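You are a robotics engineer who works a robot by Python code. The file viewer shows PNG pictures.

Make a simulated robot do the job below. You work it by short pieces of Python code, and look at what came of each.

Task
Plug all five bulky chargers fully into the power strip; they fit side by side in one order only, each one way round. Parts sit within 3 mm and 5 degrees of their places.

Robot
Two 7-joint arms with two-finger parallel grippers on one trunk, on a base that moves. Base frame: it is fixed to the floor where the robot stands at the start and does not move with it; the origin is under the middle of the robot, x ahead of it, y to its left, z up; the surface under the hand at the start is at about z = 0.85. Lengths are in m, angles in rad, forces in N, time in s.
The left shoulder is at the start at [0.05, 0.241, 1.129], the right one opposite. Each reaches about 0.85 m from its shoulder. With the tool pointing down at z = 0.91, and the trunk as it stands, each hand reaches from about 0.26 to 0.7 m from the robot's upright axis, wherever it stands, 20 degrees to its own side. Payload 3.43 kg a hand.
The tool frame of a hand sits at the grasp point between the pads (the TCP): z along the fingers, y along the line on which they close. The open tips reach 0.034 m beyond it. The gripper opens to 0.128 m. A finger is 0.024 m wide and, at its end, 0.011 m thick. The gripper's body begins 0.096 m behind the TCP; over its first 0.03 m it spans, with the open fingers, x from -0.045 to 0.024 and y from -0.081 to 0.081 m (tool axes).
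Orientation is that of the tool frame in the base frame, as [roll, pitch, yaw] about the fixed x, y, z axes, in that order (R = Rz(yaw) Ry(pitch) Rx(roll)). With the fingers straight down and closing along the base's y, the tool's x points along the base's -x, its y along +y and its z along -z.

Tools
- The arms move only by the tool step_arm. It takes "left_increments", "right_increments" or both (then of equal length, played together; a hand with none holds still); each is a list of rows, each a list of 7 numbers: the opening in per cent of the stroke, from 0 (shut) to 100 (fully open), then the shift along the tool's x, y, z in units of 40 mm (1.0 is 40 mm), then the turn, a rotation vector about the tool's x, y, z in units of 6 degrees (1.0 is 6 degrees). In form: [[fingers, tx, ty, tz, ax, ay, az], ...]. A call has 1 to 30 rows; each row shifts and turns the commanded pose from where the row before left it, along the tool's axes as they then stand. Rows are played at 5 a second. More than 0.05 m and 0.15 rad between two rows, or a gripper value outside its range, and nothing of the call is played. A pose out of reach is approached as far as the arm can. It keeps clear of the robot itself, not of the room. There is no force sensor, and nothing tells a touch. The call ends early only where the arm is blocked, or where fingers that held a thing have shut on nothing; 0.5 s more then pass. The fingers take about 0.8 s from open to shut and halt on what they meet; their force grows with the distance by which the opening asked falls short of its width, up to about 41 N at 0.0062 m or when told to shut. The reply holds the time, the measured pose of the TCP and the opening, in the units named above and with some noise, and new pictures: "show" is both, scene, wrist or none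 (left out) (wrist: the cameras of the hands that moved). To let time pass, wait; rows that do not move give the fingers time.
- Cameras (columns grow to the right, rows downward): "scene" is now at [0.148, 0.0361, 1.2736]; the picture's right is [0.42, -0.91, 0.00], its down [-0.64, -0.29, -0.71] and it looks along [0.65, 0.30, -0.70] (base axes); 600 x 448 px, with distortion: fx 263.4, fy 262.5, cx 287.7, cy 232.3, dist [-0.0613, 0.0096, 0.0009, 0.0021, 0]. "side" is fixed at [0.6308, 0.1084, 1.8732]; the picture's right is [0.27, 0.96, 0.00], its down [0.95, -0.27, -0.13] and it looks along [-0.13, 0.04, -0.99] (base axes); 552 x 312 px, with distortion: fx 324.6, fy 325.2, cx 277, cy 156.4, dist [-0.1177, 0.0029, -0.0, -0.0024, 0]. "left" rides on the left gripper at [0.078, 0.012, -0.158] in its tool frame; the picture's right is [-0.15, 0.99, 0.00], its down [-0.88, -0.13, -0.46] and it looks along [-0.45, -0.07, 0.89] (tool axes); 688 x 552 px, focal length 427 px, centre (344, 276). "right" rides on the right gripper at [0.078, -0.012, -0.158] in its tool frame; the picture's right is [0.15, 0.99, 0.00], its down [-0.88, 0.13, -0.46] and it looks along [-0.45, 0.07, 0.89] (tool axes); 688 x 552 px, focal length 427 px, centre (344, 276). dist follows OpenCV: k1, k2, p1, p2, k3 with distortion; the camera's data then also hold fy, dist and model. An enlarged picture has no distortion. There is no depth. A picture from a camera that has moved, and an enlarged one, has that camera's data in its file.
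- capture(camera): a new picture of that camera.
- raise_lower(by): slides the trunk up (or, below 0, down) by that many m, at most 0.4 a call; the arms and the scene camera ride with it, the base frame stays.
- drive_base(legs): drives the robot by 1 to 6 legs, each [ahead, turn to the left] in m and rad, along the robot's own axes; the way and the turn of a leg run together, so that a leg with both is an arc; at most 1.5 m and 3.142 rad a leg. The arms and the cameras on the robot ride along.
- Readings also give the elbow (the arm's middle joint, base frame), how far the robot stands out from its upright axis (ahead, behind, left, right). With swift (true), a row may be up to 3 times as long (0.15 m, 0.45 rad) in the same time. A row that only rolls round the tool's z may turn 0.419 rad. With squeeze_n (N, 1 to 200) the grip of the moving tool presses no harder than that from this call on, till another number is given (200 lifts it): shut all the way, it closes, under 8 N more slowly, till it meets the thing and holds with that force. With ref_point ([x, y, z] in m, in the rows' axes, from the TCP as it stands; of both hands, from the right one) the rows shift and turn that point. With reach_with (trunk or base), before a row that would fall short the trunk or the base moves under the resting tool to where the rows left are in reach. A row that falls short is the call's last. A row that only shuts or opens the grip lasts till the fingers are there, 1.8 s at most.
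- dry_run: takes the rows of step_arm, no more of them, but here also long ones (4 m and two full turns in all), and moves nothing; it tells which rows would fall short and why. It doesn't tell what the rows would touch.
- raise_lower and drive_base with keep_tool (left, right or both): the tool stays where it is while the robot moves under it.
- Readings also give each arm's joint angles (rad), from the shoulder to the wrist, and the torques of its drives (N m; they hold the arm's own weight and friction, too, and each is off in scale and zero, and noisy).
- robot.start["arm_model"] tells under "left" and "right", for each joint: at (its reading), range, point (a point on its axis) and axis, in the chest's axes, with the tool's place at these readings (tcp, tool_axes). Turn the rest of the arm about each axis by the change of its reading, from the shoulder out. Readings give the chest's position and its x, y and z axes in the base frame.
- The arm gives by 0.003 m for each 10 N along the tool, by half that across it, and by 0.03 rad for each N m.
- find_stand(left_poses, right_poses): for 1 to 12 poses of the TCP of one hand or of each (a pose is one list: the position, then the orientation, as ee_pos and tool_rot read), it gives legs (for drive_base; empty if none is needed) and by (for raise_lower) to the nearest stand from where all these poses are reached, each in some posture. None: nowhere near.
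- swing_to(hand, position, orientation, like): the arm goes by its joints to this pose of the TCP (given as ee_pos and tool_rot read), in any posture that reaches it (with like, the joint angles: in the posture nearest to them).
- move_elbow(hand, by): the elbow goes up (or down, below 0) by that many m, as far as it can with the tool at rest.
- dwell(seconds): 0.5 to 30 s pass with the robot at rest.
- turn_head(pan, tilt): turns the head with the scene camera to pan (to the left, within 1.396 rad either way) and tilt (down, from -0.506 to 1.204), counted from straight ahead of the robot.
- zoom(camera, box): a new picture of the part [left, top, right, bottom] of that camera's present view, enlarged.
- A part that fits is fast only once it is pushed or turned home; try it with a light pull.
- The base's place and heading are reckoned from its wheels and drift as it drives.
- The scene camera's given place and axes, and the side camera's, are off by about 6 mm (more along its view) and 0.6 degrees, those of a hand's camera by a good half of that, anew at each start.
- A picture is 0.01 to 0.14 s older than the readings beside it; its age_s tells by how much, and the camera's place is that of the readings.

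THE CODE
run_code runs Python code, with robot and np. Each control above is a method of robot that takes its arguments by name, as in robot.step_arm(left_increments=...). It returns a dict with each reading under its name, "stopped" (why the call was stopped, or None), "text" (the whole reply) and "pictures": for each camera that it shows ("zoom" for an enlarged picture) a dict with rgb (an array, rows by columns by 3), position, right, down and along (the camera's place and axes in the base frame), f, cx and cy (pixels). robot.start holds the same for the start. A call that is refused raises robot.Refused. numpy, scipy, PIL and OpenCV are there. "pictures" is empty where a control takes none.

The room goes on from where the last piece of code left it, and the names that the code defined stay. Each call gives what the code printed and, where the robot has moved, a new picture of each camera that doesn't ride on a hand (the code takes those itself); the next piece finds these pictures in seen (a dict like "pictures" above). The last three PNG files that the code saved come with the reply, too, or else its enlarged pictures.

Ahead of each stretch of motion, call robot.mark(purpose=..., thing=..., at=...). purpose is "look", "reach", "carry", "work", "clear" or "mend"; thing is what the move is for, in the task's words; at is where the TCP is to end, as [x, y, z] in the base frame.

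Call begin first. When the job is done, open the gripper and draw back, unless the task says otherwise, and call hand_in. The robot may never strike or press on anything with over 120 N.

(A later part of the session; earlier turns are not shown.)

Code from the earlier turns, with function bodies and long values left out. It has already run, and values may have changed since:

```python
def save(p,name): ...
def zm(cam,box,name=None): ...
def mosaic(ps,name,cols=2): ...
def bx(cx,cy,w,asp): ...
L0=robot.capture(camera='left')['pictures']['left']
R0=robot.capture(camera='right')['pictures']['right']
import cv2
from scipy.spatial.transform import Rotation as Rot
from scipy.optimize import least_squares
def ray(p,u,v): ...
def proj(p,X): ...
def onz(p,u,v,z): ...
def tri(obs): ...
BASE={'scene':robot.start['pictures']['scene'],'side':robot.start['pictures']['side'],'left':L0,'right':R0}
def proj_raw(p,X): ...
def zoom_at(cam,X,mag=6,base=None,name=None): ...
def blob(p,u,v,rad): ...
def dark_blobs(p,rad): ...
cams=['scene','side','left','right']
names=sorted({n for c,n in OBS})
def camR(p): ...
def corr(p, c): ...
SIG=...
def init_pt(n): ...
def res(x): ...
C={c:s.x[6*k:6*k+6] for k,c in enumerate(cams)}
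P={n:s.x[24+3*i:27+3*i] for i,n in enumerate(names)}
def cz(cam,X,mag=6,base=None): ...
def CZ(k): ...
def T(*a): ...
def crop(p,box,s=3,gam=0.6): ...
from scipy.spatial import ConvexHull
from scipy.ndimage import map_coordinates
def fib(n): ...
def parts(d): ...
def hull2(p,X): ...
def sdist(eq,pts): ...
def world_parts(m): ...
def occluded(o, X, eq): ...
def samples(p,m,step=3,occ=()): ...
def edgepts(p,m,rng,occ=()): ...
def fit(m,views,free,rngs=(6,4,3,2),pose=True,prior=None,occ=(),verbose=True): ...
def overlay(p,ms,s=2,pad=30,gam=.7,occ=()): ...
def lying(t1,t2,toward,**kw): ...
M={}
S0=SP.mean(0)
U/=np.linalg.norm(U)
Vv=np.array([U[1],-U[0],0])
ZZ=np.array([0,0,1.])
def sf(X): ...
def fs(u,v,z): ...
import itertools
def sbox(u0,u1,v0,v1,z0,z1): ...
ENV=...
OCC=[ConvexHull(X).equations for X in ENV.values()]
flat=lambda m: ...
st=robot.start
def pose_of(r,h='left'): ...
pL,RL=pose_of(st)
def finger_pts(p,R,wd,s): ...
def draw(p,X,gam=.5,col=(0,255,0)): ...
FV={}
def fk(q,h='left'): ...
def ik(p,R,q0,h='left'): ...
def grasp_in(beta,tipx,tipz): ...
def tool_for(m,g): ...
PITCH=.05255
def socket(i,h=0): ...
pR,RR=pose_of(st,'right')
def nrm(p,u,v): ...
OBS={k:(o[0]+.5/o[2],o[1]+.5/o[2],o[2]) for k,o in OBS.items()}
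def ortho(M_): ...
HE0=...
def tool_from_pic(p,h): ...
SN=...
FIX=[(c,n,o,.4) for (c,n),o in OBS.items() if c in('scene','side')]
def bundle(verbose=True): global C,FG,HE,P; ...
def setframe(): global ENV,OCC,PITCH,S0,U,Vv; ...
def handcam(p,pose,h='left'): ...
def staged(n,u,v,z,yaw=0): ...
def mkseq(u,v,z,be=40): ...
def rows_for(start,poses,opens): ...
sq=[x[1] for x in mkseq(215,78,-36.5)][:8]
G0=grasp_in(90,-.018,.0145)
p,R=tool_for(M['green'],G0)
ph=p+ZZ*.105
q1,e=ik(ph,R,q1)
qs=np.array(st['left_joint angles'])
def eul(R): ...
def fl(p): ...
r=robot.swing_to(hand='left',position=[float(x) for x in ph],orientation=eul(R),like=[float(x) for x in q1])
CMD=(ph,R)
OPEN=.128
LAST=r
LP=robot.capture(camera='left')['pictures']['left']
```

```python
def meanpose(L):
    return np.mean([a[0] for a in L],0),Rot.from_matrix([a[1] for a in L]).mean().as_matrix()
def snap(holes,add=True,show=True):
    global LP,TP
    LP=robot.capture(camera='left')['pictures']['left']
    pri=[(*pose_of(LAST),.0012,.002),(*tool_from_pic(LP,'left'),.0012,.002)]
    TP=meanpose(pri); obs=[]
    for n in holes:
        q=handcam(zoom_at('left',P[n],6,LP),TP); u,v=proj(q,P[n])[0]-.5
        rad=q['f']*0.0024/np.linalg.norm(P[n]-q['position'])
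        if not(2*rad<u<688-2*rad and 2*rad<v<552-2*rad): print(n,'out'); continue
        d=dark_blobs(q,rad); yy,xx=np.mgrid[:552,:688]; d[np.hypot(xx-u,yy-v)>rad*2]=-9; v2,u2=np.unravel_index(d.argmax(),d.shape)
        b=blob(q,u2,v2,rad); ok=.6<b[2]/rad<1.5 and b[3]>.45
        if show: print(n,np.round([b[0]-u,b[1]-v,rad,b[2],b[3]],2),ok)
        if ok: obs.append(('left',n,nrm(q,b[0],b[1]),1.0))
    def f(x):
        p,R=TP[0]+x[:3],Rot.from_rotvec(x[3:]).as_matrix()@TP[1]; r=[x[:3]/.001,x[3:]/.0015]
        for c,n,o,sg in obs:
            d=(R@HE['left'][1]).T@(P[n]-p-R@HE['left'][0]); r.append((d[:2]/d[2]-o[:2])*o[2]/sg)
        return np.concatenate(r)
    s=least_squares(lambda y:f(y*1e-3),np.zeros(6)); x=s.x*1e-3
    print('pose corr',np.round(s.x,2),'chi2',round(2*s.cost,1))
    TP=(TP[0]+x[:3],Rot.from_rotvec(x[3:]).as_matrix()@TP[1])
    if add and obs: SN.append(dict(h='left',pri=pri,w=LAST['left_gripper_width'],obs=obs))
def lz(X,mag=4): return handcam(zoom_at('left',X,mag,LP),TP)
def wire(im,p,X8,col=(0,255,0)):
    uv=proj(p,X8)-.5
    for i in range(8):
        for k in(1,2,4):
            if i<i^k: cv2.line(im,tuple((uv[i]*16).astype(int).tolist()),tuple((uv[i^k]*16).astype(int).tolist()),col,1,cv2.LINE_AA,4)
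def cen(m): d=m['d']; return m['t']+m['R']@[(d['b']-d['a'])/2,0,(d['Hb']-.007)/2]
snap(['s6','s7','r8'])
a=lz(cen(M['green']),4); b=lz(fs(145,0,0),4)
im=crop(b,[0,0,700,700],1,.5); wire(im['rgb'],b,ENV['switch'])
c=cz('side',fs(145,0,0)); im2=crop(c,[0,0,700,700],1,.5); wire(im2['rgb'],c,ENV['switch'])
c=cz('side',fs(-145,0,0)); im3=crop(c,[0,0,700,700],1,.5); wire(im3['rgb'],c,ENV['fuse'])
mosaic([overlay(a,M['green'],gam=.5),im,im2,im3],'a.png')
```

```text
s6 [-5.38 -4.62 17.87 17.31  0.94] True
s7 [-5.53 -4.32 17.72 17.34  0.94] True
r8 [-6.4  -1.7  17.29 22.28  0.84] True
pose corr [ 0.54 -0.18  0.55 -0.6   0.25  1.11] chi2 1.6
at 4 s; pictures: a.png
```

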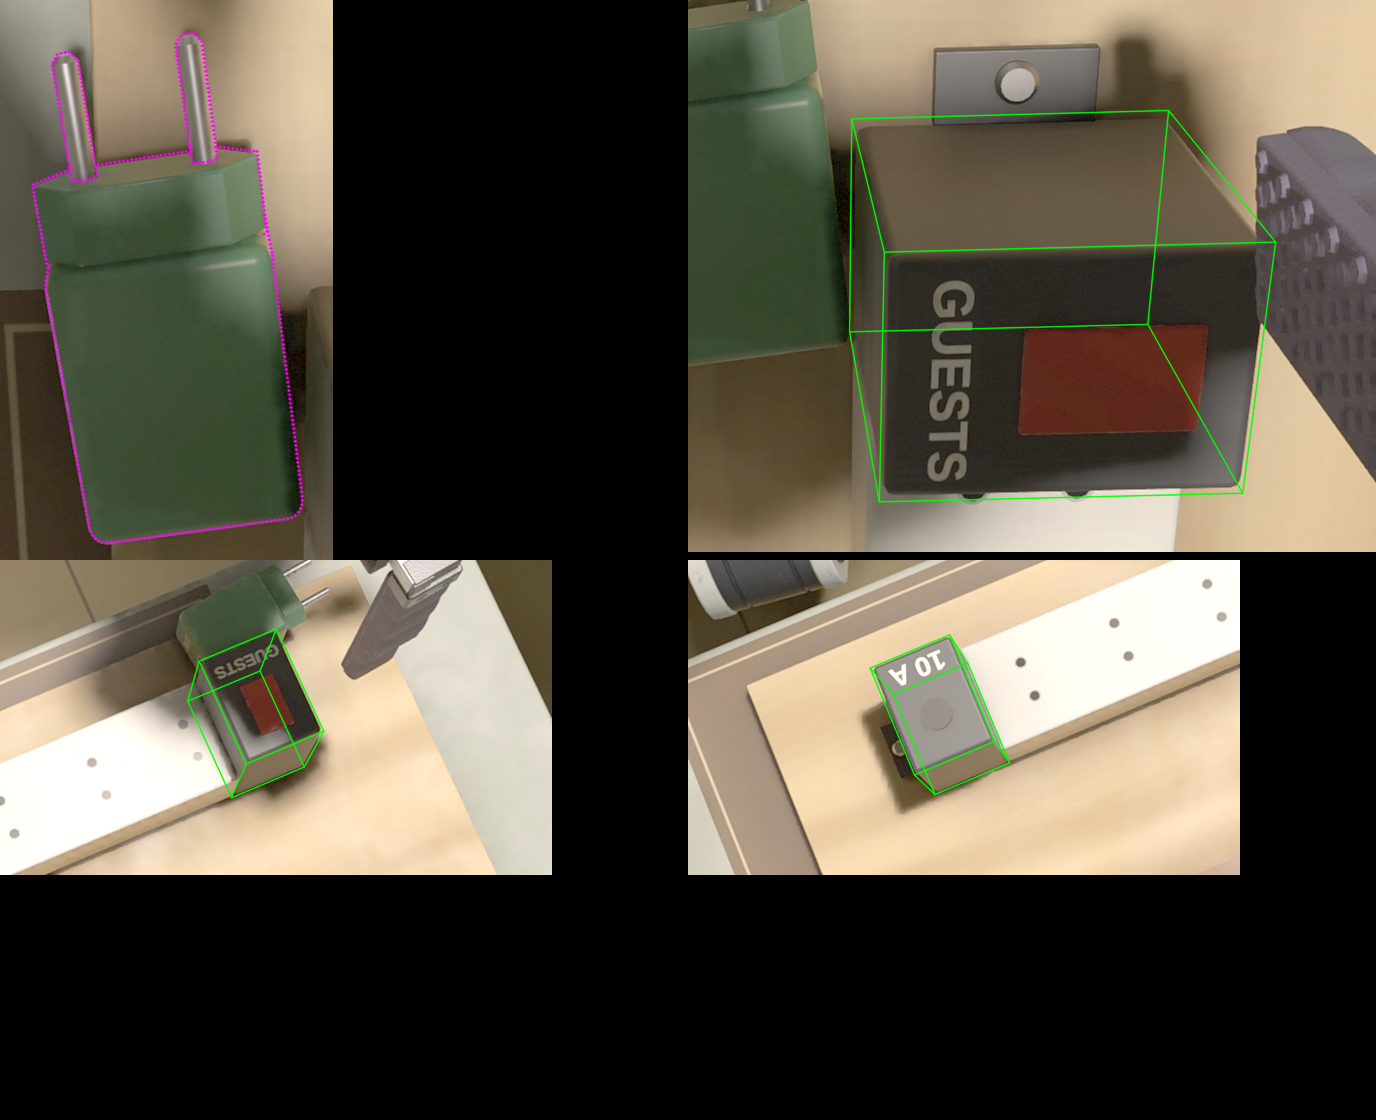

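```python
from scipy.interpolate import BSpline
from scipy.spatial.transform import Slerp
def sstep(x): x=np.clip(x,0,1); return x*x*(3-2*x)
TIP=np.array([0,0,.034])
def plan(goal,via=(),rot=(0,1),opn=None,oint=(0,1),start=None,o0=None,ref=TIP,vmax=.036,wmax=.125,Rvia=(),nmin=3):
    s0=start or CMD; o0=OPEN if o0 is None else o0; opn=o0 if opn is None else opn
    cp=np.array([s0[0]+s0[1]@ref,*via,goal[0]+goal[1]@ref]); k=min(3,len(cp)-1)
    sp=BSpline(np.r_[[0]*k,np.linspace(0,1,len(cp)-k+1),[1]*k],cp,k)
    s=np.linspace(0,1,600); X=sp(s)
    Rs=Rot.from_matrix([s0[1],*Rvia,goal[1]]); ang=np.r_[0,np.cumsum((Rs[:-1].inv()*Rs[1:]).magnitude()+1e-9)]
    RR_=Slerp(ang/ang[-1],Rs)(sstep((s-rot[0])/(rot[1]-rot[0]))); Pp=X-RR_.apply(ref)
    O=o0+(opn-o0)*sstep((s-oint[0])/(oint[1]-oint[0]))
    c=np.r_[0,np.cumsum(np.maximum.reduce([np.linalg.norm(np.diff(Pp,axis=0),axis=1)/vmax,(RR_[:-1].inv()*RR_[1:]).magnitude()/wmax,np.abs(np.diff(O))/.025])+1e-9)]
    n=max(nmin,int(np.ceil(c[-1]+2))); wv=np.minimum(1,np.minimum(np.arange(n)+.6,n-np.arange(n)-.5)/2.2)
    t=np.cumsum(wv)/wv.sum()*c[-1]; idx=np.minimum(np.searchsorted(c,t),599); idx[-1]=599
    return [(Pp[i],RR_[i].as_matrix(),O[i]) for i in idx]
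def grid(x,y,z,st=.006):
    a=[np.linspace(lo,hi,max(2,int(abs(hi-lo)/st)+1)) for lo,hi in(x,y,z)]; g=np.stack(np.meshgrid(*a,indexing='ij'),-1)
    m=np.ones(g.shape[:3],bool); m[1:-1,1:-1,1:-1]=False; return g[m]
BODY=np.concatenate([grid((-.026,.026),(-.068,.068),(-.165,-.096),.01),grid((-.05,-.024),(-.022,.022),(-.16,-.096),.01),grid((.024,.1),(-.015,.04),(-.2,-.14),.01),grid((-.045,.045),(-.05,.05),(-.28,-.165),.015)])
def hand_pts(w):
    f=[grid((-.012,.012),(s*w/2,s*(w/2+t)),z,.004) for s in(-1,1) for t,z in((.011,(-.005,.034)),(.017,(-.096,-.005)))]
    return np.concatenate(f)
def obstacles(skip=()):
    O=dict(ENV); O['table']=sbox(-900,290,-100,470,-90,-50.3); O['wall']=sbox(-900,290,470,500,-50,600); O['drawers']=sbox(-440,-275,115,275,-50,95)
    for n,m in M.items():
        if n not in skip:
            for i,X in enumerate(world_parts(m)): O[f'{n}{i}']=X
    return {k:np.unique(np.round(ConvexHull(X).equations,6),axis=0) for k,X in O.items() if k not in skip}
HELD=None
def held_model(pose):
    n,g=HELD; R=pose[1]@g[1].T; return dict(R=R,t=pose[0]-R@g[0],d=M[n]['d'])
def check(path,skip=()):
    O=obstacles(tuple(skip)+((HELD[0],) if HELD else ())); out={'fing':[],'body':[],'load':[]}
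    for p,R,o in path:
        S={'fing':hand_pts(max(o,.036) if HELD else o)@R.T+p,'body':BODY@R.T+p}
        if HELD:
            m=held_model((p,R)); d=m['d']
            S['load']=np.concatenate(world_parts(m)+[grid((-d['a']+.001,d['b']-.001),(-.017,.017),(.013,.011+d['Hb']))@m['R'].T+m['t']])
        for k,X in S.items():
            d={n:(X@e[:,:3].T+e[:,3]).max(1).min() for n,e in O.items()}; n=min(d,key=d.get); out[k].append(f'{n}:{d[n]*1000:.0f}')
    for k,v in out.items():
        if v: print(k,' '.join(v))
def dry(path):
    pp=path if len(path)<=30 else [path[i] for i in np.linspace(0,len(path)-1,30).astype(int)]
    print(len(path),'rows;',robot.dry_run(left_increments=rows_for(CMD,[a[:2] for a in pp],[a[2] for a in pp]))['text'])
def go(path,**kw):
    global CMD,OPEN,LAST
    assert len(path)<=30,len(path)
    r=robot.step_arm(left_increments=rows_for(CMD,[a[:2] for a in path],[a[2] for a in path]),**kw)
    LAST=r; CMD=path[-1][:2]; OPEN=path[-1][2]; p,R=pose_of(r)
    print('t',r['clock'],'stopped',r['stopped'],'err mm',np.round((p-CMD[0])*1000,1),'mrad',np.round(Rot.from_matrix(R@CMD[1].T).as_rotvec()*1000,1),'w',r['left_gripper_width'],'q',r['left_joint angles'],'tq',r['left_joint torques'],'chest',r['chest position'])
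    if r['stopped'] or not r['text'].startswith('clock'): print(r['text'])
    if r['stopped']: raise RuntimeError('stopped')
    return r
goal=tool_for(M['green'],G0)
pa=plan(goal,opn=.052,oint=(0,.6),vmax=.025); check(pa); dry(pa)
go(pa)
snap([],add=False)
a=lz(cen(M['green']),2.2); mosaic([overlay(a,M['green'],gam=.5,pad=130),overlay(cz('scene',cen(M['green']),4),M['green'],gam=.5,pad=60)],'a.png')
```

```text
fing switch:40 switch:26 switch:14 switch:4 switch:3 switch:3 switch:3 switch:3
body switch:170 switch:156 switch:144 switch:131 switch:112 switch:90 switch:76 switch:71
8 rows; every row is in reach
t 6.4 stopped None err mm [-0.2  0.4  0. ] mrad [1.4 4.3 1.2] w 0.0524 q [1.445, 1.452, -1.395, 2.292, 1.595, -1.623, -0.48] tq [6.32, 1.03, 5.17, -0.74, -0.19, 0.12, 0.01] chest [0.0014, 0.0014, 1.128]
pose corr [0. 0. 0. 0. 0. 0.] chi2 0.0
at 6 s; pictures: scene, side, a.png
```

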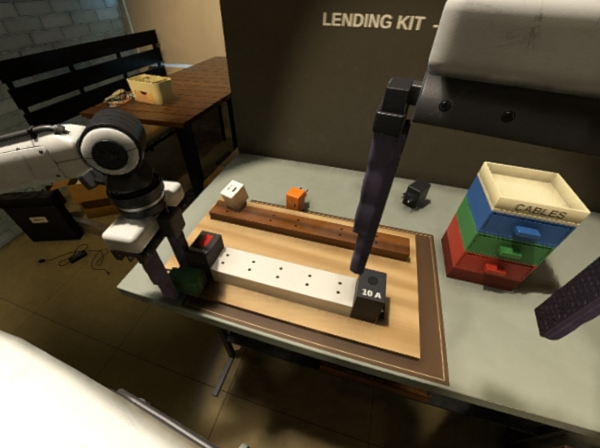

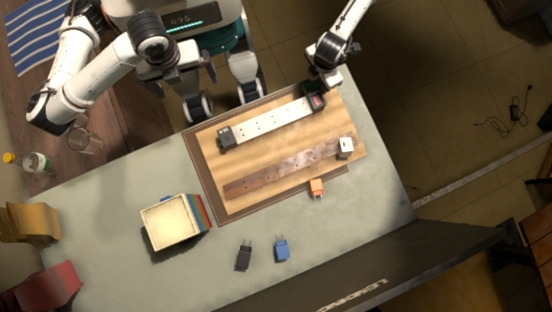

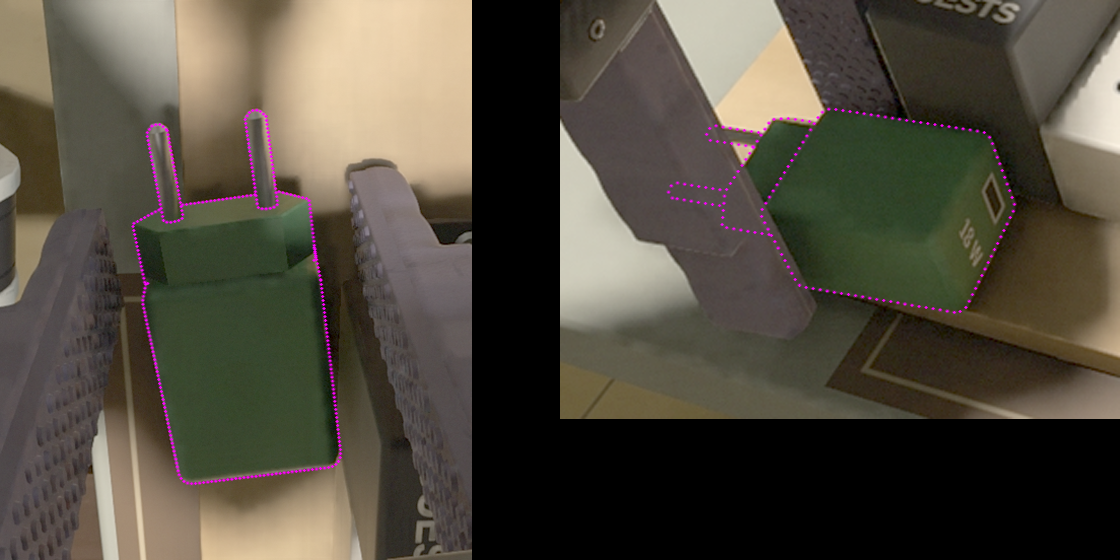

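```python
def grip(o,n=1,**kw): return go([(CMD[0],CMD[1],o)]*n,**kw)
def rel(m,pose): return m['R'].T@(pose[0]-m['t']),m['R'].T@pose[1]
def showg(g):
    tip=g[0]+g[1]@TIP; z=g[1][:,2]; print('grasp: tip',np.round(tip*1000,2),'beta',np.degrees(np.arctan2(-z[0],-z[2])).round(2),'y axis',g[1][:,1])
grip(0)
snap([],add=False)
a=lz(cen(M['green']),3); m=fit(M['green'],[a],[],rngs=(6,3,2)); showg(rel(m,TP))
HELD=('green',G0)
SG=staged('green',205,78,-36.2); goal=tool_for(SG,G0)
t0=CMD[0]+CMD[1]@TIP; t1=goal[0]+goal[1]@TIP
pa=plan(goal,via=[t0+ZZ*.04-Vv*.012+U*.008,t0+ZZ*.10-Vv*.01+U*.02,t1+ZZ*.11+U*.005,t1+ZZ*.04],rot=(.2,.8),vmax=.028); check(pa); dry(pa)
print(sf(M['green']['t'])[2]-M['green']['d']['a']*1000)
mosaic([overlay(a,m,gam=.5,pad=130)],'a.png')
```

```text
t 7.4 stopped None err mm [-0.2  0.3 -0.1] mrad [1.9 2.4 1.2] w 0.035 q [1.445, 1.452, -1.395, 2.293, 1.595, -1.621, -0.478] tq [6.8, 1.42, 5.44, -0.42, -0.04, 0.04, -0.05] chest [0.0014, 0.0014, 1.128]
pose corr [0. 0. 0. 0. 0. 0.] chi2 0.0
rms 0.51 518 t [0.3178 0.3508 0.8886] {'a': np.float64(25.1), 'b': np.float64(9.1), 'W': np.float64(36.0), 'Hb': np.float64(47.9), 'Hn': 12.0, 'r': 3.0, 'ny': 17.8, 'nx': 6.9, 'nf': 11.9, 'Lp': 19.0, 'pr': 2.0}
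[[ 0.011   0.0035  0.9999]
 [-0.9709 -0.2394  0.0116]
 [ 0.2394 -0.9709  0.0008]]
grasp: tip [-17.89  -0.14  13.43] beta 89.81 y axis [ 0.0108 -0.9999 -0.0094]
fing switch:4 switch:8 switch:13 switch:17 switch:33 switch:41 switch:42 switch:35 switch:18 switch:17 switch:15 board:13 board:7
body switch:78 switch:97 switch:123 switch:147 switch:163 switch:171 switch:172 switch:165 white0:144 white0:117 white0:91 white0:73 white0:67
load switch:4 switch:8 switch:9 switch:10 switch:26 switch:33 switch:34 switch:28 switch:20 switch:28 board:25 board:6 board:0
13 rows; every row is in reach
-36.52768199682753
at 7 s; pictures: scene, side, a.png
```

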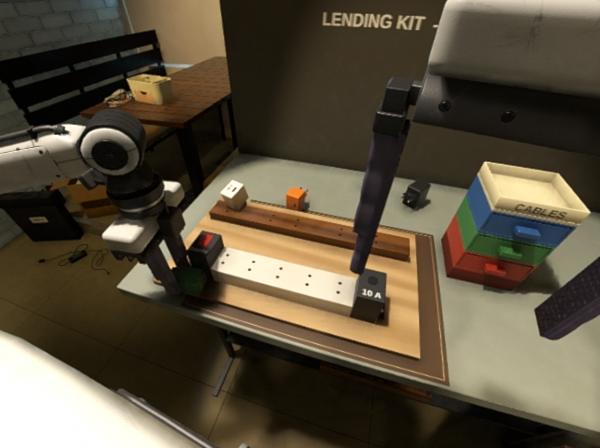

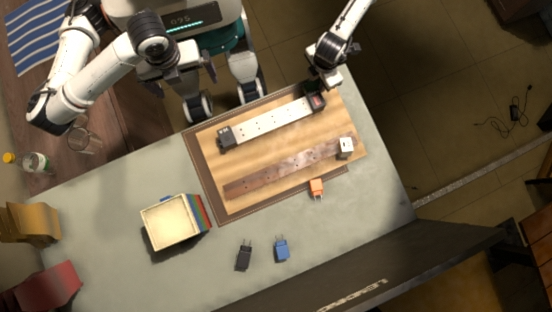

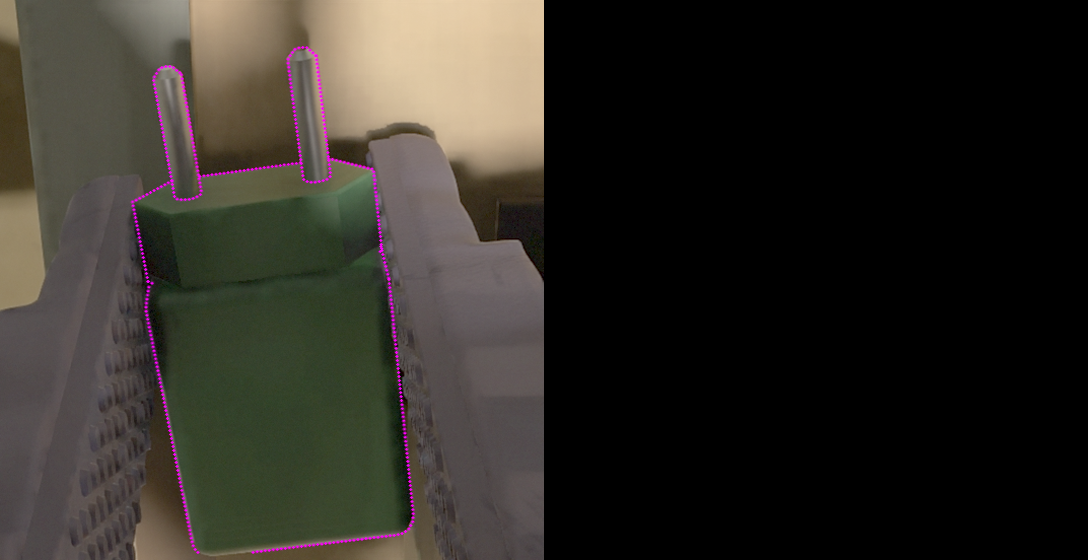

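```python
robot.mark(purpose='carry',thing='green charger',at=fl(goal[0]))
go(pa)
M['green']=held_model(CMD); HELD=None
G1=grasp_in(40,-.010,.025); goal=tool_for(M['green'],G1)
robot.mark(purpose='reach',thing='green charger',at=fl(goal[0]))
grip(.052)
pa=plan(goal); check(pa); dry(pa)
snap([],add=False)
a=lz(cen(M['green']),3); m=fit(M['green'],[a],[],rngs=(8,5,3,2),prior=flat); showg(rel(m,TP)); print(sf(m['t']))
mosaic([overlay(a,m,gam=.5,pad=130),LP],'a.png')
```

```text
t 10.3 stopped None err mm [-0.7 -0.  -0.3] mrad [ 1.8  1.8 -0.3] w 0.035 q [1.428, 1.159, -1.354, 1.756, 1.529, -1.667, -0.85] tq [11.49, 2.13, 6.73, -0.11, -0.1, 0.09, 0.0] chest [0.0014, 0.0015, 1.1282]
t 11.1 stopped None err mm [-0.8 -0.1 -0.2] mrad [ 1.8  1.8 -0.3] w 0.0521 q [1.428, 1.159, -1.354, 1.756, 1.529, -1.667, -0.85] tq [11.05, 1.24, 6.14, -0.37, -0.08, 0.04, -0.03] chest [0.0014, 0.0014, 1.1282]
fing green1:6 switch:6 switch:6 switch:6 switch:6 switch:6 board:5 switch:6 switch:6
body white0:67 white0:64 switch:57 switch:47 switch:41 switch:36 strip:37 strip:28 strip:28
9 rows; every row is in reach
pose corr [0. 0. 0. 0. 0. 0.] chi2 0.0
rms 0.547 532 t [0.4484 0.382  0.8888] {'a': np.float64(25.1), 'b': np.float64(9.1), 'W': np.float64(36.0), 'Hb': np.float64(47.9), 'Hn': 12.0, 'r': 3.0, 'ny': 17.8, 'nx': 6.9, 'nf': 11.9, 'Lp': 19.0, 'pr': 2.0}
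[[ 0.0002 -0.0002  1.    ]
 [-0.9923 -0.1241  0.0002]
 [ 0.1241 -0.9923 -0.0002]]
grasp: tip [-17.22   0.26  13.37] beta 89.82 y axis [-0.0014 -1.     -0.0058]
[204.3  77.9 -11.5]
at 11 s; pictures: scene, side, a.png
```

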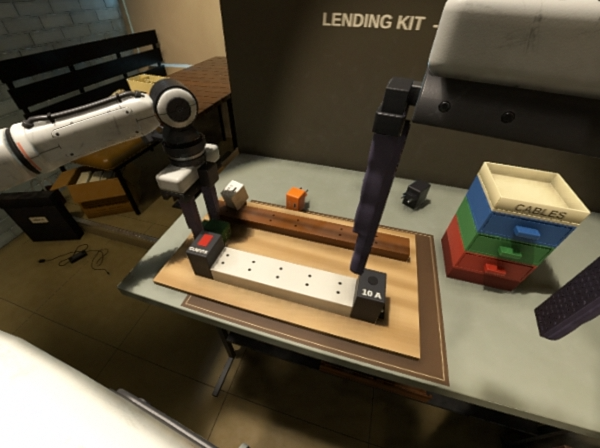

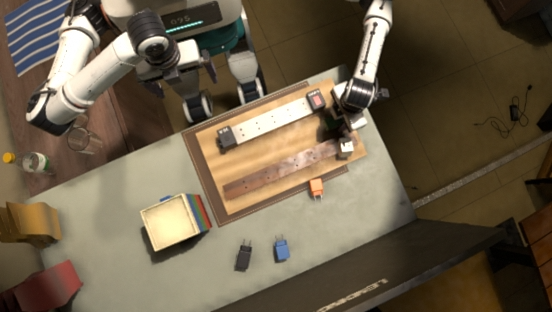

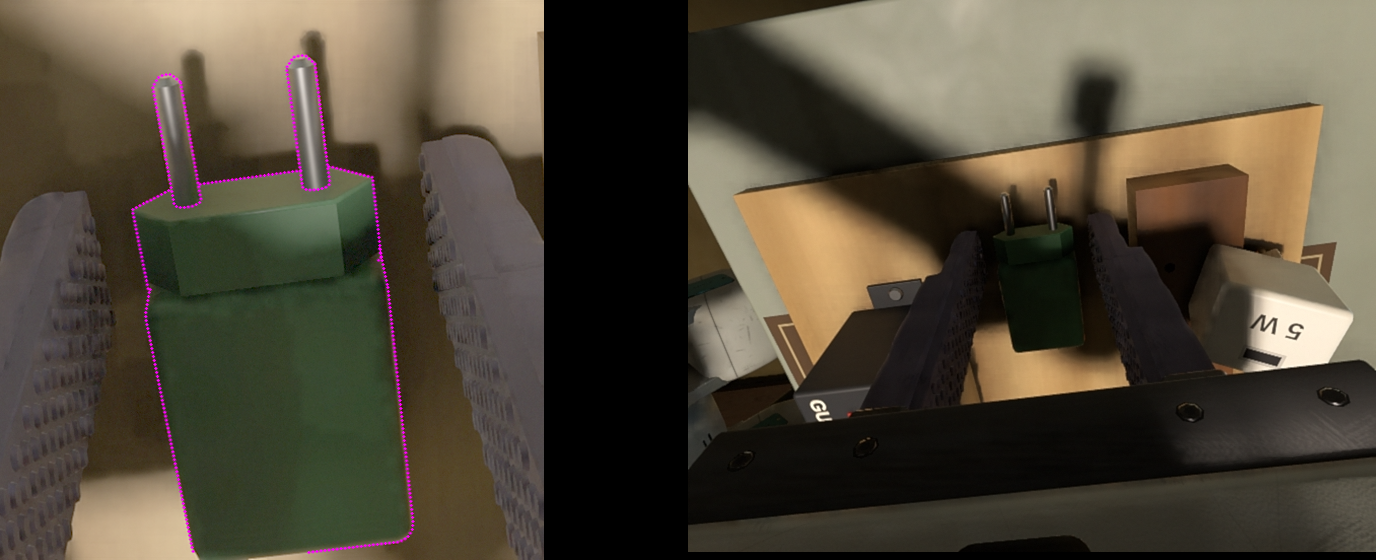

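```python
M['green']=m
ENV_SW=(121,161.7)
goal=tool_for(M['green'],G1)
pa=plan(goal,opn=.048,oint=(0,.4))
go(pa); grip(0)
snap([],add=False)
a=lz(cen(M['green']),3); b=cz('scene',cen(M['green']));c=cz('side',cen(M['green']))
mosaic([overlay(a,M['green'],gam=.5,pad=130),LP,overlay(b,M['green'],gam=.5,pad=100),overlay(c,M['green'],gam=.5,pad=60)],'a.png')
showg(rel(M['green'],TP))
HELD=('green',G1)
goal=tool_for(socket(0,.030),G1)
t0=CMD[0]+CMD[1]@TIP; t1=goal[0]+goal[1]@TIP
goal=(goal[0]+U*.004,goal[1]); t1=t1+U*.004
pa=plan(goal,via=[t0+ZZ*.07,t0+ZZ*.13-U*.06,t1+ZZ*.06+U*.10+Vv*.02,t1+ZZ*.03+U*.01],rot=(.08,.9)); check(pa); dry(pa)
```

```text
t 13.4 stopped None err mm [-0.5  0.1  1.4] mrad [-3.9 -0.3  2.2] w 0.0487 q [1.723, 0.548, -2.016, 1.655, 1.353, -2.007, -0.398] tq [13.52, -0.65, 5.32, -1.57, -0.46, -0.86, 0.0] chest [0.0009, 0.0002, 1.1282]
t 13.9 stopped None err mm [-0.3  0.1  1.4] mrad [-1.6 -2.1  1.8] w 0.035 q [1.721, 0.546, -2.016, 1.655, 1.351, -2.009, -0.398] tq [13.97, -0.22, 5.61, -1.25, -0.31, -0.73, 0.0] chest [0.001, 0.0002, 1.1283]
pose corr [0. 0. 0. 0. 0. 0.] chi2 0.0
grasp: tip [-8.7  -0.2  24.52] beta 40.0 y axis [ 0.0021 -1.     -0.0017]
fing switch:13 switch:13 switch:18 switch:36 switch:51 switch:60 switch:67 switch:73 switch:77 switch:79 switch:80 switch:94 strip:102 fuse:90 fuse:69 fuse:47 fuse:30 fuse:24
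body strip:34 switch:56 switch:77 switch:106 switch:135 switch:157 switch:175 switch:189 switch:201 switch:209 switch:205 switch:198 switch:188 switch:175 switch:149 switch:119 switch:101 switch:94
load board:10 switch:30 switch:29 switch:28 switch:40 switch:48 switch:53 switch:57 switch:55 switch:51 switch:59 strip:73 strip:68 strip:62 strip:52 strip:36 strip:18 strip:11
18 rows; every row is in reach
at 14 s; pictures: scene, side, a.png
```

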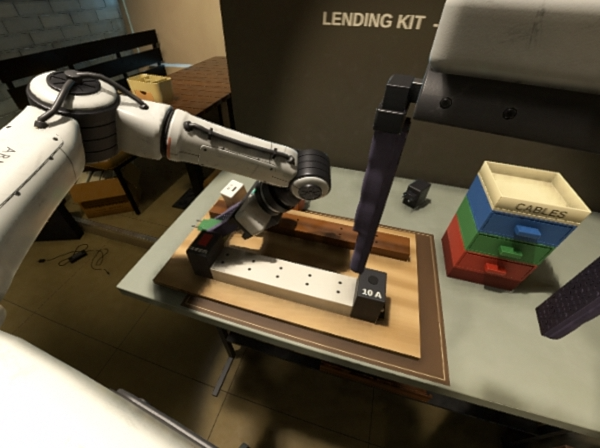

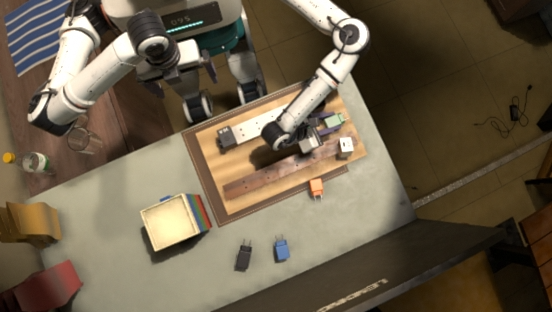

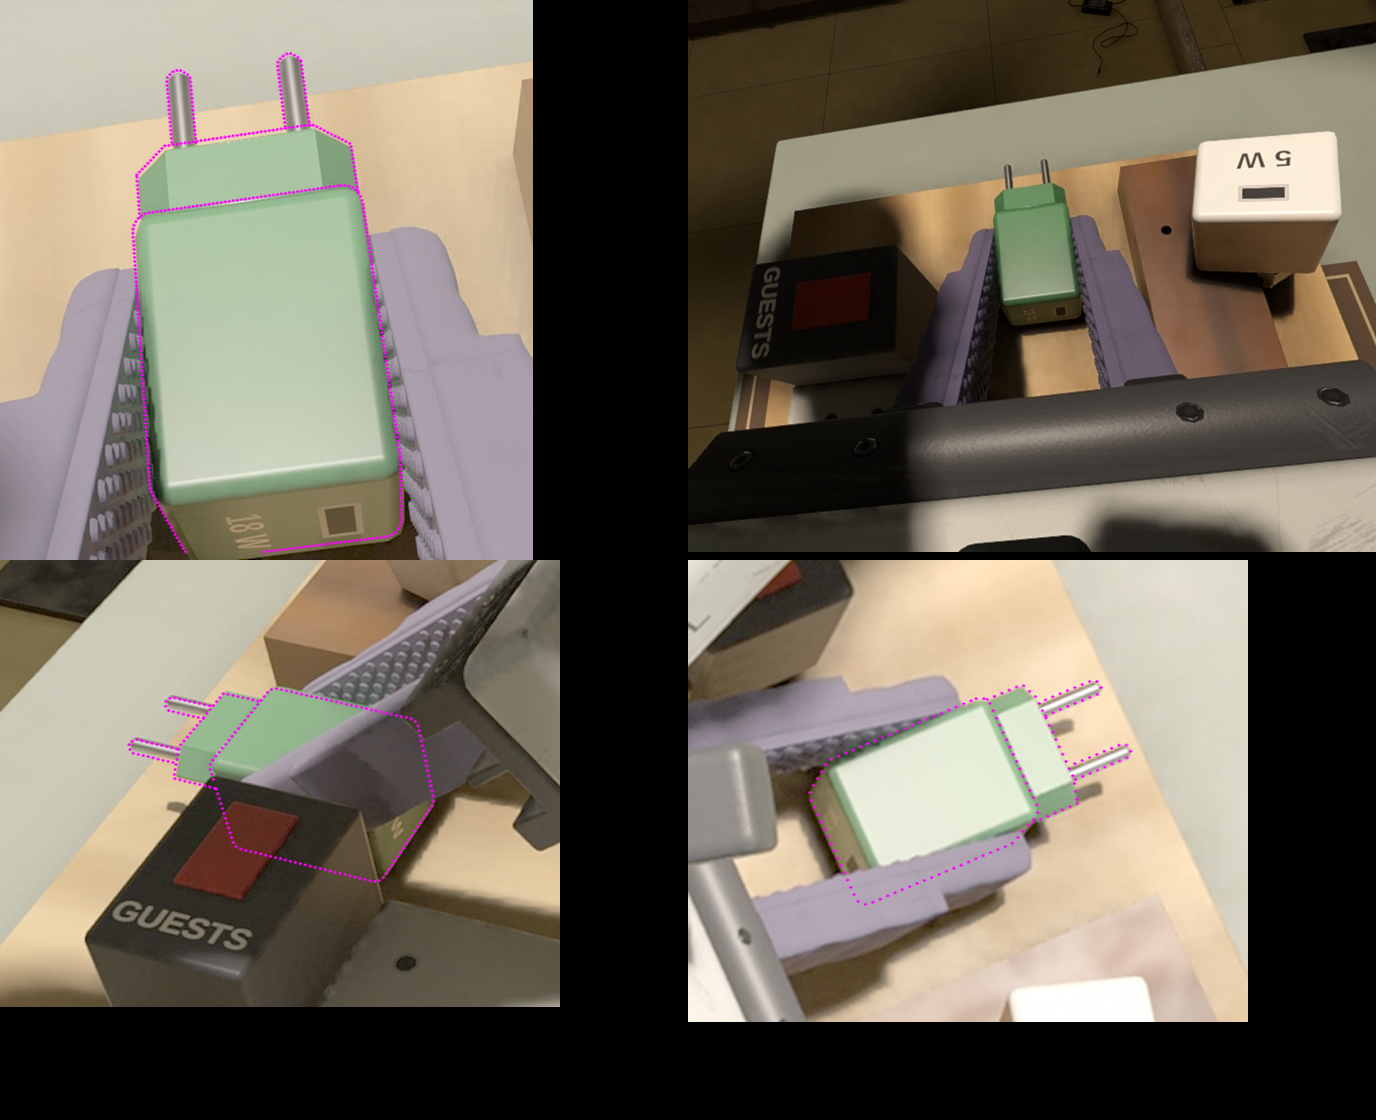

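```python
def hand_occ(pose,w,h='left'):
    p,R=pose; out=[]
    B=[((-.0125,.0125),(s*(w/2+.0008),s*(w/2+.02)),(-.1,.035)) for s in(-1,1)]+[((-.027,.027),(-.07,.07),(-.128,-.094)),((-.05,.03),(-.07,.07),(-.28,-.13))]
    for b in B: out.append(ConvexHull(np.array(list(itertools.product(*b)))@R.T+p).equations)
    return out
def allocc(skip=()):
    o=list(OCC)+hand_occ(TP,LAST['left_gripper_width'])+hand_occ(pose_of(LAST,'right'),.128)
    for n,m in M.items():
        if n not in skip: o+=[ConvexHull(X).equations for X in world_parts(m)[:2]]
    return o
def gprior(m):
    g=rel(m,TP); return [g[1][0,1]/.002,g[1][2,1]/.002]
snap(['r8'])
vs=[lz(cen(M['green']),3),b,c]
m=fit(M['green'],vs,[],rngs=(5,3,2),occ=allocc(['green']),prior=flat); g=rel(m,TP); showg(g)
HELD=('green',g)
goal=tool_for(socket(0,.025),g)
t0=CMD[0]+CMD[1]@TIP; t1=goal[0]+goal[1]@TIP
pa=plan(goal,via=[t0+ZZ*.07,t0+ZZ*.12-U*.06,t1+ZZ*.045+U*.10+Vv*.02,t1+ZZ*.025+U*.015],rot=(.08,.9)); check(pa); dry(pa)
robot.mark(purpose='carry',thing='green charger',at=fl(tool_for(socket(0),g)[0]))
go(pa)
snap(['s0','s1','s2','s3','s4','s5','r2','r3'])
m=held_model(TP)
vs=[lz(m['t']-ZZ*.008,5),cz('scene',m['t']),cz('side',m['t'])]
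R0b=robot.capture(camera='right')['pictures']['right']
vs.append(handcam(zoom_at('right',m['t'],5,R0b),SN[1]['pose'],'right'))
mosaic([overlay(v,m,gam=.6,pad=80) for v in vs]+[LP],'a.png',3)
```

```text
r8 [-4.28  8.91 29.11 31.28  0.96] True
pose corr [ 0.31  0.57  0.37  0.04 -0.06  0.06] chi2 0.6
rms 0.562 805 t [0.4489 0.3818 0.8892] {'a': np.float64(25.1), 'b': np.float64(9.1), 'W': np.float64(36.0), 'Hb': np.float64(47.9), 'Hn': 12.0, 'r': 3.0, 'ny': 17.8, 'nx': 6.9, 'nf': 11.9, 'Lp': 19.0, 'pr': 2.0}
[[-0.0003 -0.0017  1.    ]
 [-0.9918 -0.1276 -0.0005]
 [ 0.1276 -0.9918 -0.0016]]
grasp: tip [-8.73  0.04 23.7 ] beta 40.08 y axis [ 0.0014 -1.      0.0018]
fing switch:13 switch:13 switch:18 switch:32 switch:43 switch:51 switch:56 switch:60 switch:64 switch:64 switch:79 strip:89 strip:86 strip:81 fuse:65 fuse:42 fuse:26 fuse:19
body strip:34 switch:55 switch:77 switch:103 switch:128 switch:148 switch:163 switch:177 switch:187 switch:194 switch:189 switch:182 switch:172 switch:159 switch:136 switch:108 switch:94 switch:87
load board:9 switch:30 switch:29 switch:27 switch:32 switch:38 switch:41 switch:44 switch:40 switch:41 switch:61 strip:57 strip:52 strip:47 strip:39 strip:27 strip:12 strip:6
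18 rows; every row is in reach
t 18.0 stopped None err mm [-0.9 -1.  -0.2] mrad [ 2.8 -1.4 -0.8] w 0.035 q [1.864, 0.967, -1.822, 2.093, 2.004, -0.836, -0.469] tq [11.35, -2.12, 7.04, -1.57, 0.18, 0.68, 0.03] chest [0.0003, 0.0003, 1.1293]
s0 [ 2.28 11.66 26.35 33.7   0.96] True
s1 [-11.76  -8.21  26.45  24.36   1.  ] True
s2 [-13.11 -13.17  31.42  34.42   0.97] True
s3 [-12.03 -13.48  31.57  35.63   0.97] True
s4 out
s5 out
r2 [-9.9  -7.41 23.41 29.07  0.83] True
r3 [-9.4  -7.16 22.55 28.8   0.8 ] True
pose corr [ 0.56 -1.23  0.05 10.16 -1.7   0.04] chi2 424.6
at 18 s; pictures: scene, side
```

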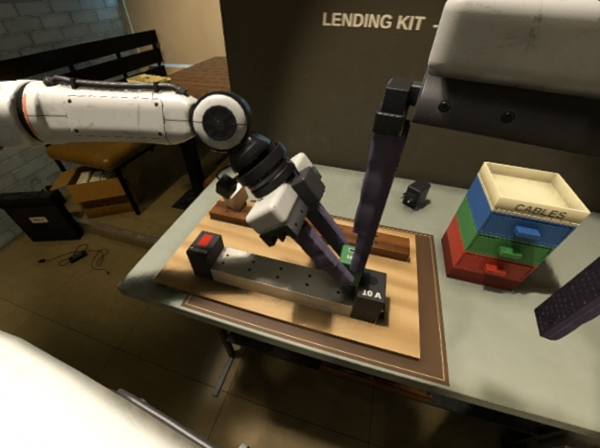

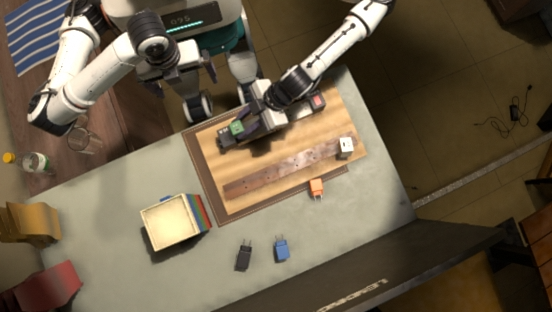

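```python
SN.pop()
snap(['s2','s3','r2','r3'])
m=held_model(TP)
vs[0]=lz(m['t']-ZZ*.012,5)
mosaic([overlay(v,m,gam=.6,pad=110) for v in vs],'a.png',2)
save(LP,'l.png')
```

```text
s2 [-13.1  -13.18  31.42  34.42   0.97] True
s3 [-12.03 -13.47  31.57  35.62   0.96] True
r2 [-9.89 -7.42 23.41 29.06  0.81] True
r3 [-9.4  -7.16 22.55 28.8   0.81] True
pose corr [ 0.92 -0.56  0.65  0.26  0.96  1.55] chi2 3.9
at 18 s; pictures: a.png, l.png
```

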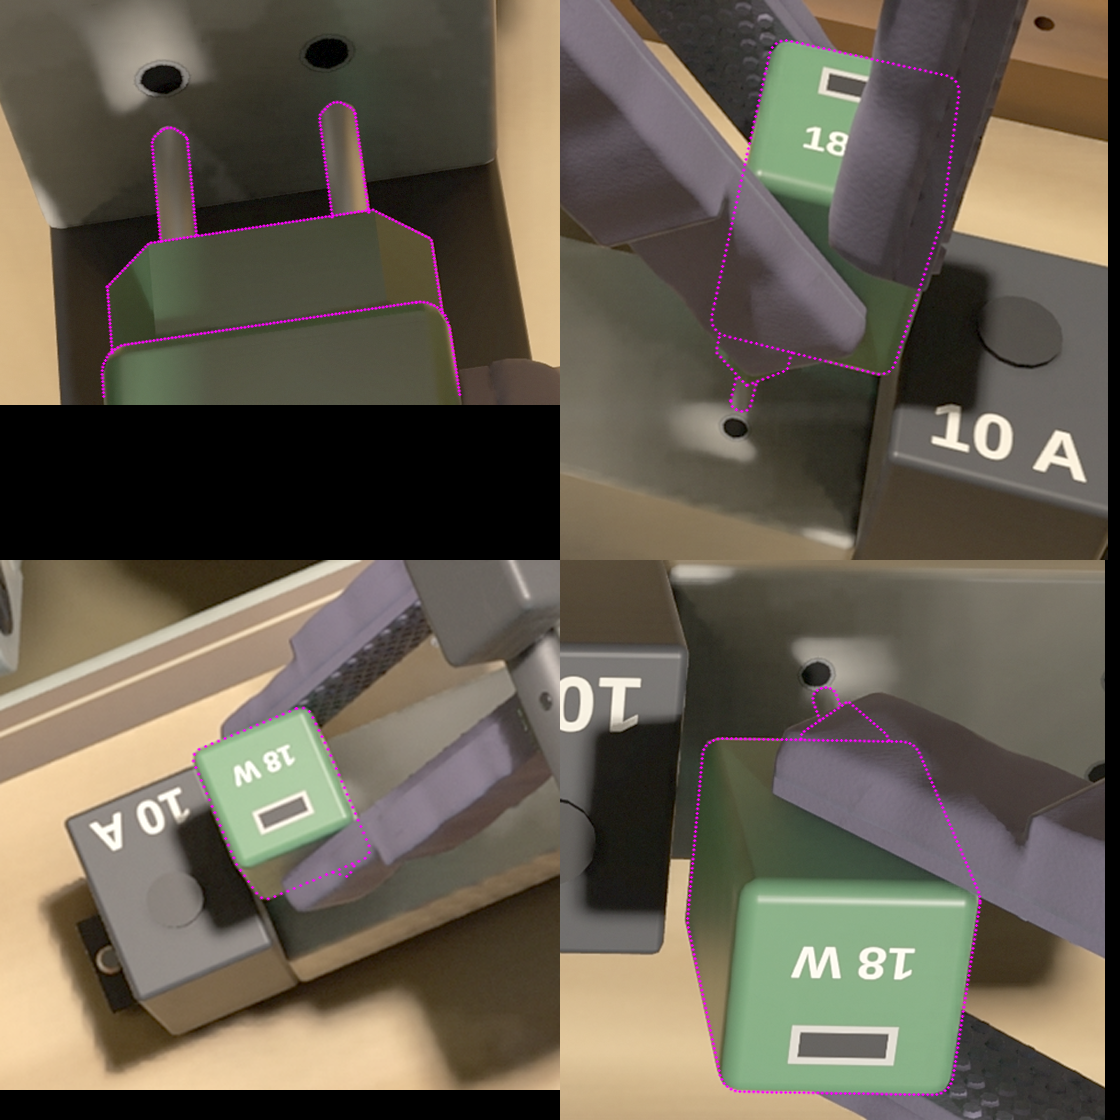

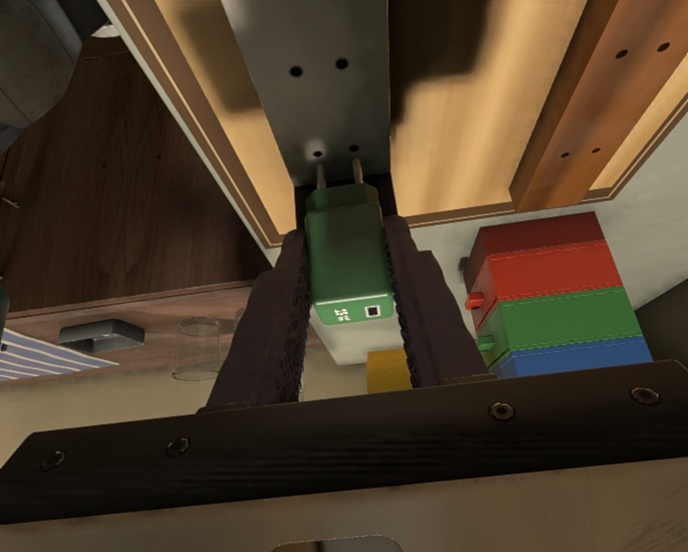

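```python
def core(p,X,search=2.0):
    u,v=proj(p,X)[0]-.5; rad=p['f']*0.0024/np.linalg.norm(X-p['position'])
    g=cv2.GaussianBlur(p['rgb'].astype(np.float32).mean(2),(0,0),max(.7,rad/15)); h,w=g.shape
    if not(1.5*rad<u<w-1.5*rad and 1.5*rad<v<h-1.5*rad): return None
    t=np.linspace(0,2*np.pi,32,endpoint=False); circ=proj(p,X+.0024*np.stack([np.cos(t),np.sin(t),0*t],1))-.5-[u,v]
    lg=np.log(g+6); best=np.array([u,v])
    for rng,stp in((search*rad,max(.5,rad/10)),(max(1,rad/6),.15)):
        a=np.arange(-rng,rng+1e-6,stp); c=np.stack(np.meshgrid(a,a),-1).reshape(-1,2)+best
        def ring(k): q=c[:,None]+k*circ; return map_coordinates(lg,[q[...,1],q[...,0]],order=1,mode='nearest')
        sc=np.max([np.clip(ring(k+.08)-ring(k-.08),-.5,.5).mean(1) for k in(.85,.92,1.0)],0)+.5*np.clip(ring(1.15)-ring(.6),-.7,.7).mean(1)
        top=sc>sc.max()-.01*abs(sc.max()); best=c[top].mean(0)
    return best,best-[u,v],sc.max(),rad
def local(p,holes):
    ds=[]
    for n in holes:
        c=core(p,P[n],1.0)
        if c is not None:
            print('  ',n,np.round(c[1],1),round(c[2],2),round(c[3],1))
            if c[2]>.3: ds.append(c[1])
    q=dict(p)
    if ds: d=np.mean(ds,0); q['cx']+=d[0]; q['cy']+=d[1]
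    return q
def report(m,i):
    s=socket(i); d=s['R'].T@(m['t']-s['t']); rv=Rot.from_matrix(s['R'].T@m['R']).as_rotvec()
    print('in socket frame: nose',np.round(d*1000,2),'tips',np.round(s['R'].T@(m['t']-.019*m['R'][:,2]-s['t'])*1000,2),'deg',np.degrees(rv).round(2))
vv=[local(vs[0],['s0','s1']),local(vs[1],['s0']),vs[2],local(vs[3],['s0'])]
m=fit(held_model(TP),vv,[],rngs=(4,3,2,2),occ=allocc(['green'])); report(m,0); showg(rel(m,TP)); report(held_model(TP),0);report(held_model(CMD),0)
m2=fit(m,vv,['a','b','Hb'],rngs=(3,2),occ=allocc(['green'])); report(m2,0)
mosaic([overlay(v,m,gam=.6,pad=80,occ=allocc(['green'])) for v in vv],'a.png',2)
```

```text
s0 [-0.6  0.7] 0.85 22.0
   s1 [-0.6  0.6] 0.85 22.1
   s0 [0.6 0. ] 0.85 8.3
   s0 [ 0.2 -0. ] 0.85 11.9
rms 0.574 821 t [0.4113 0.0651 0.9267] {'a': np.float64(25.1), 'b': np.float64(9.1), 'W': np.float64(36.0), 'Hb': np.float64(47.9), 'Hn': 12.0, 'r': 3.0, 'ny': 17.8, 'nx': 6.9, 'nf': 11.9, 'Lp': 19.0, 'pr': 2.0}
[[-0.121   0.9926  0.0054]
 [-0.9927 -0.121  -0.001 ]
 [-0.0003 -0.0054  1.    ]]
in socket frame: nose [-0.26 -0.24 26.46] tips [-0.15 -0.26  7.46] deg [-0.06 -0.31 -0.47]
grasp: tip [-8.55  0.07 23.94] beta 40.15 y axis [ 0.0092 -1.      0.0015]
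in socket frame: nose [-0.1  -0.14 26.69] tips [-0.02 -0.15  7.69] deg [-0.04 -0.24 -0.02]
in socket frame: nose [ 0.  0. 25.] tips [0. 0. 6.] deg [ 0. -0. -0.]
rms 0.574 840 t [0.4113 0.0653 0.9268] {'a': np.float64(25.3), 'b': np.float64(9.2), 'W': np.float64(36.0), 'Hb': np.float64(47.7), 'Hn': 12.0, 'r': 3.0, 'ny': 17.8, 'nx': 6.9, 'nf': 11.9, 'Lp': 19.0, 'pr': 2.0}
[[-0.1246  0.9921  0.0104]
 [-0.9922 -0.1246 -0.001 ]
 [ 0.0003 -0.0104  0.9999]]
in socket frame: nose [-0.   -0.25 26.6 ] tips [ 0.2  -0.27  7.6 ] deg [-0.06 -0.59 -0.26]
at 18 s; pictures: a.png
```

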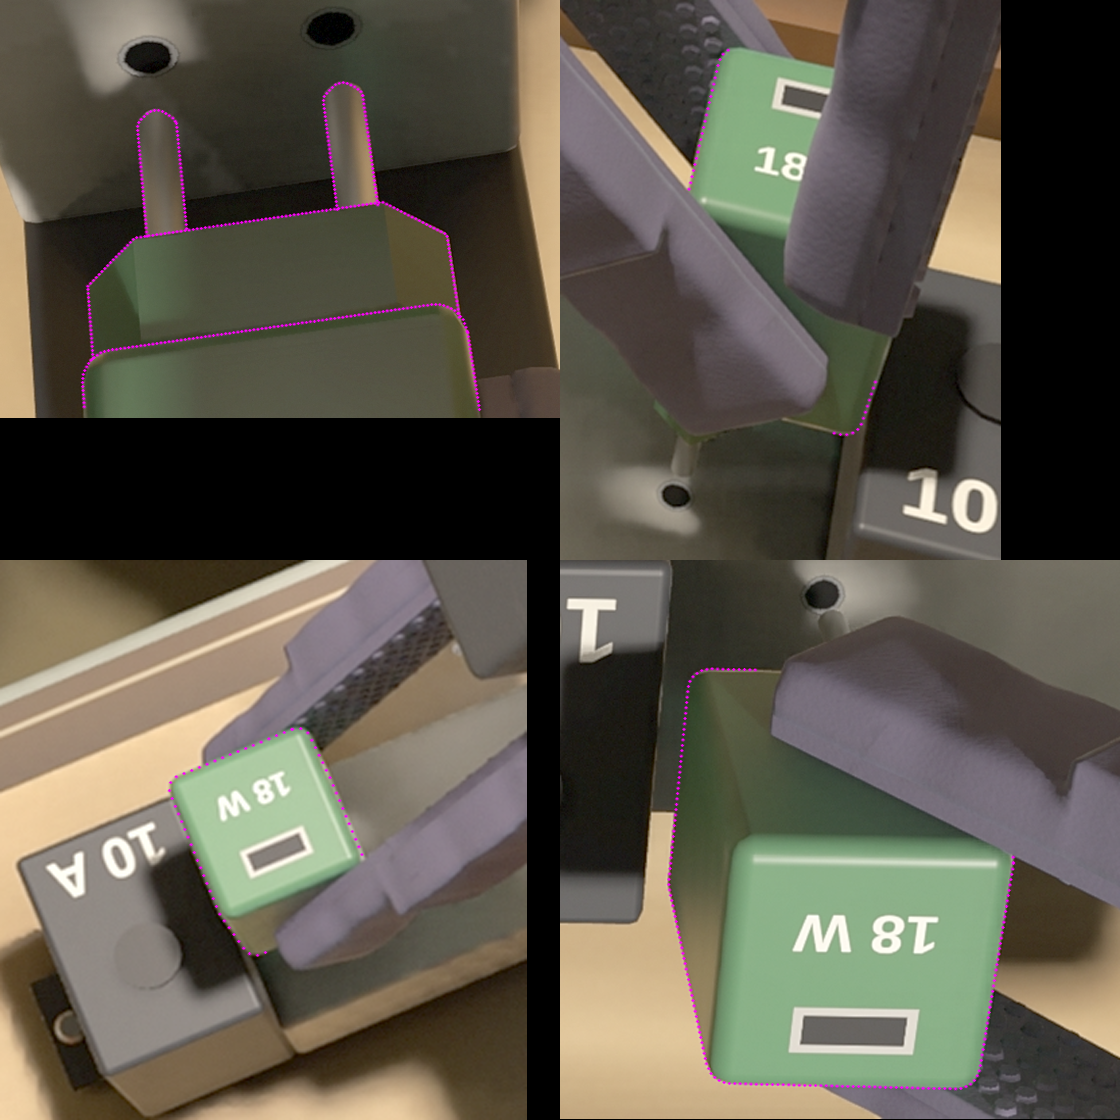

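```python
def jac(q):
    p0,R0_,_=fk(q); J=np.zeros((6,7))
    for i in range(7):
        d=np.array(q,float); d[i]+=1e-5; p,R,_=fk(d); J[:3,i]=(p-p0)/1e-5; J[3:,i]=Rot.from_matrix(R@R0_.T).as_rotvec()/1e-5
    return J
def force(ref):
    J=jac(LAST['left_joint angles'])[:3]; dt=np.array(LAST['left_joint torques'])-np.array(ref['left_joint torques']); w=1/np.array([1,1,.7,.7,.2,.2,.1])
    F=np.linalg.lstsq(J.T*w[:,None],dt*w,rcond=None)[0]; print('force by hand (u,v,z)',np.round([F@U,F@Vv,F[2]],1))
def look(n,i,extra=(),show=True,right=True):
    snap(list(extra),add=False,show=False)
    m=held_model(TP) if HELD else M[n]; a,b=f's{2*i}',f's{2*i+1}'
    nx=[f's{2*i+2}',f's{2*i+3}'] if i<4 else []
    vs=[lz(m['t']+ZZ*.003,4),cz('scene',m['t']+ZZ*.02),cz('side',m['t']+ZZ*.02)]
    if right: vs.append(handcam(zoom_at('right',m['t']+ZZ*.02,5,R0),SN[1]['pose'],'right'))
    return m,vs
GT=rel(m,TP)            # true grasp
GC=rel(m,CMD)           # grasp as seen from the commanded pose
HELD=('green',GT); REF=LAST
robot.mark(purpose='work',thing='green charger into the power strip',at=fl(tool_for(socket(0),GC)[0]))
go([(*tool_for(socket(0,h/1000),GC),0) for h in(23,20,17,14,11)]); force(REF)
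m,vs=look('green',0,['s2','s3','r2','r3']); report(m,0)
m=fit(m,vs,[],rngs=(4,3,2),occ=allocc(['green']),verbose=False); report(m,0); showg(rel(m,TP))
mosaic([overlay(v,m,gam=.6,pad=80,occ=allocc(['green'])) for v in vs],'a.png',2)
```

```text
t 19.3 stopped None err mm [-0.6  0.8  1.4] mrad [ 1.8 -6.3 -2.8] w 0.035 q [1.833, 0.976, -1.838, 2.105, 1.965, -0.799, -0.468] tq [9.47, -0.69, 5.35, -1.68, 0.08, 0.49, 0.0] chest [-0.0, 0.0003, 1.1293]
force by hand (u,v,z) [-0.8  0.6 -3.6]
pose corr [ 0.44 -1.08  1.18  0.3   0.98  2.3 ] chi2 9.4
in socket frame: nose [ 0.05 -0.09 12.57] tips [ 0.01 -0.18 -6.43] deg [-0.28  0.14 -0.04]
in socket frame: nose [-0.35 -0.06 12.43] tips [-0.51 -0.11 -6.57] deg [-0.16  0.5   0.27]
grasp: tip [-8.3   0.14 24.03] beta 39.79 y axis [ 0.0038 -1.      0.0037]
at 19 s; pictures: scene, side, a.png
```

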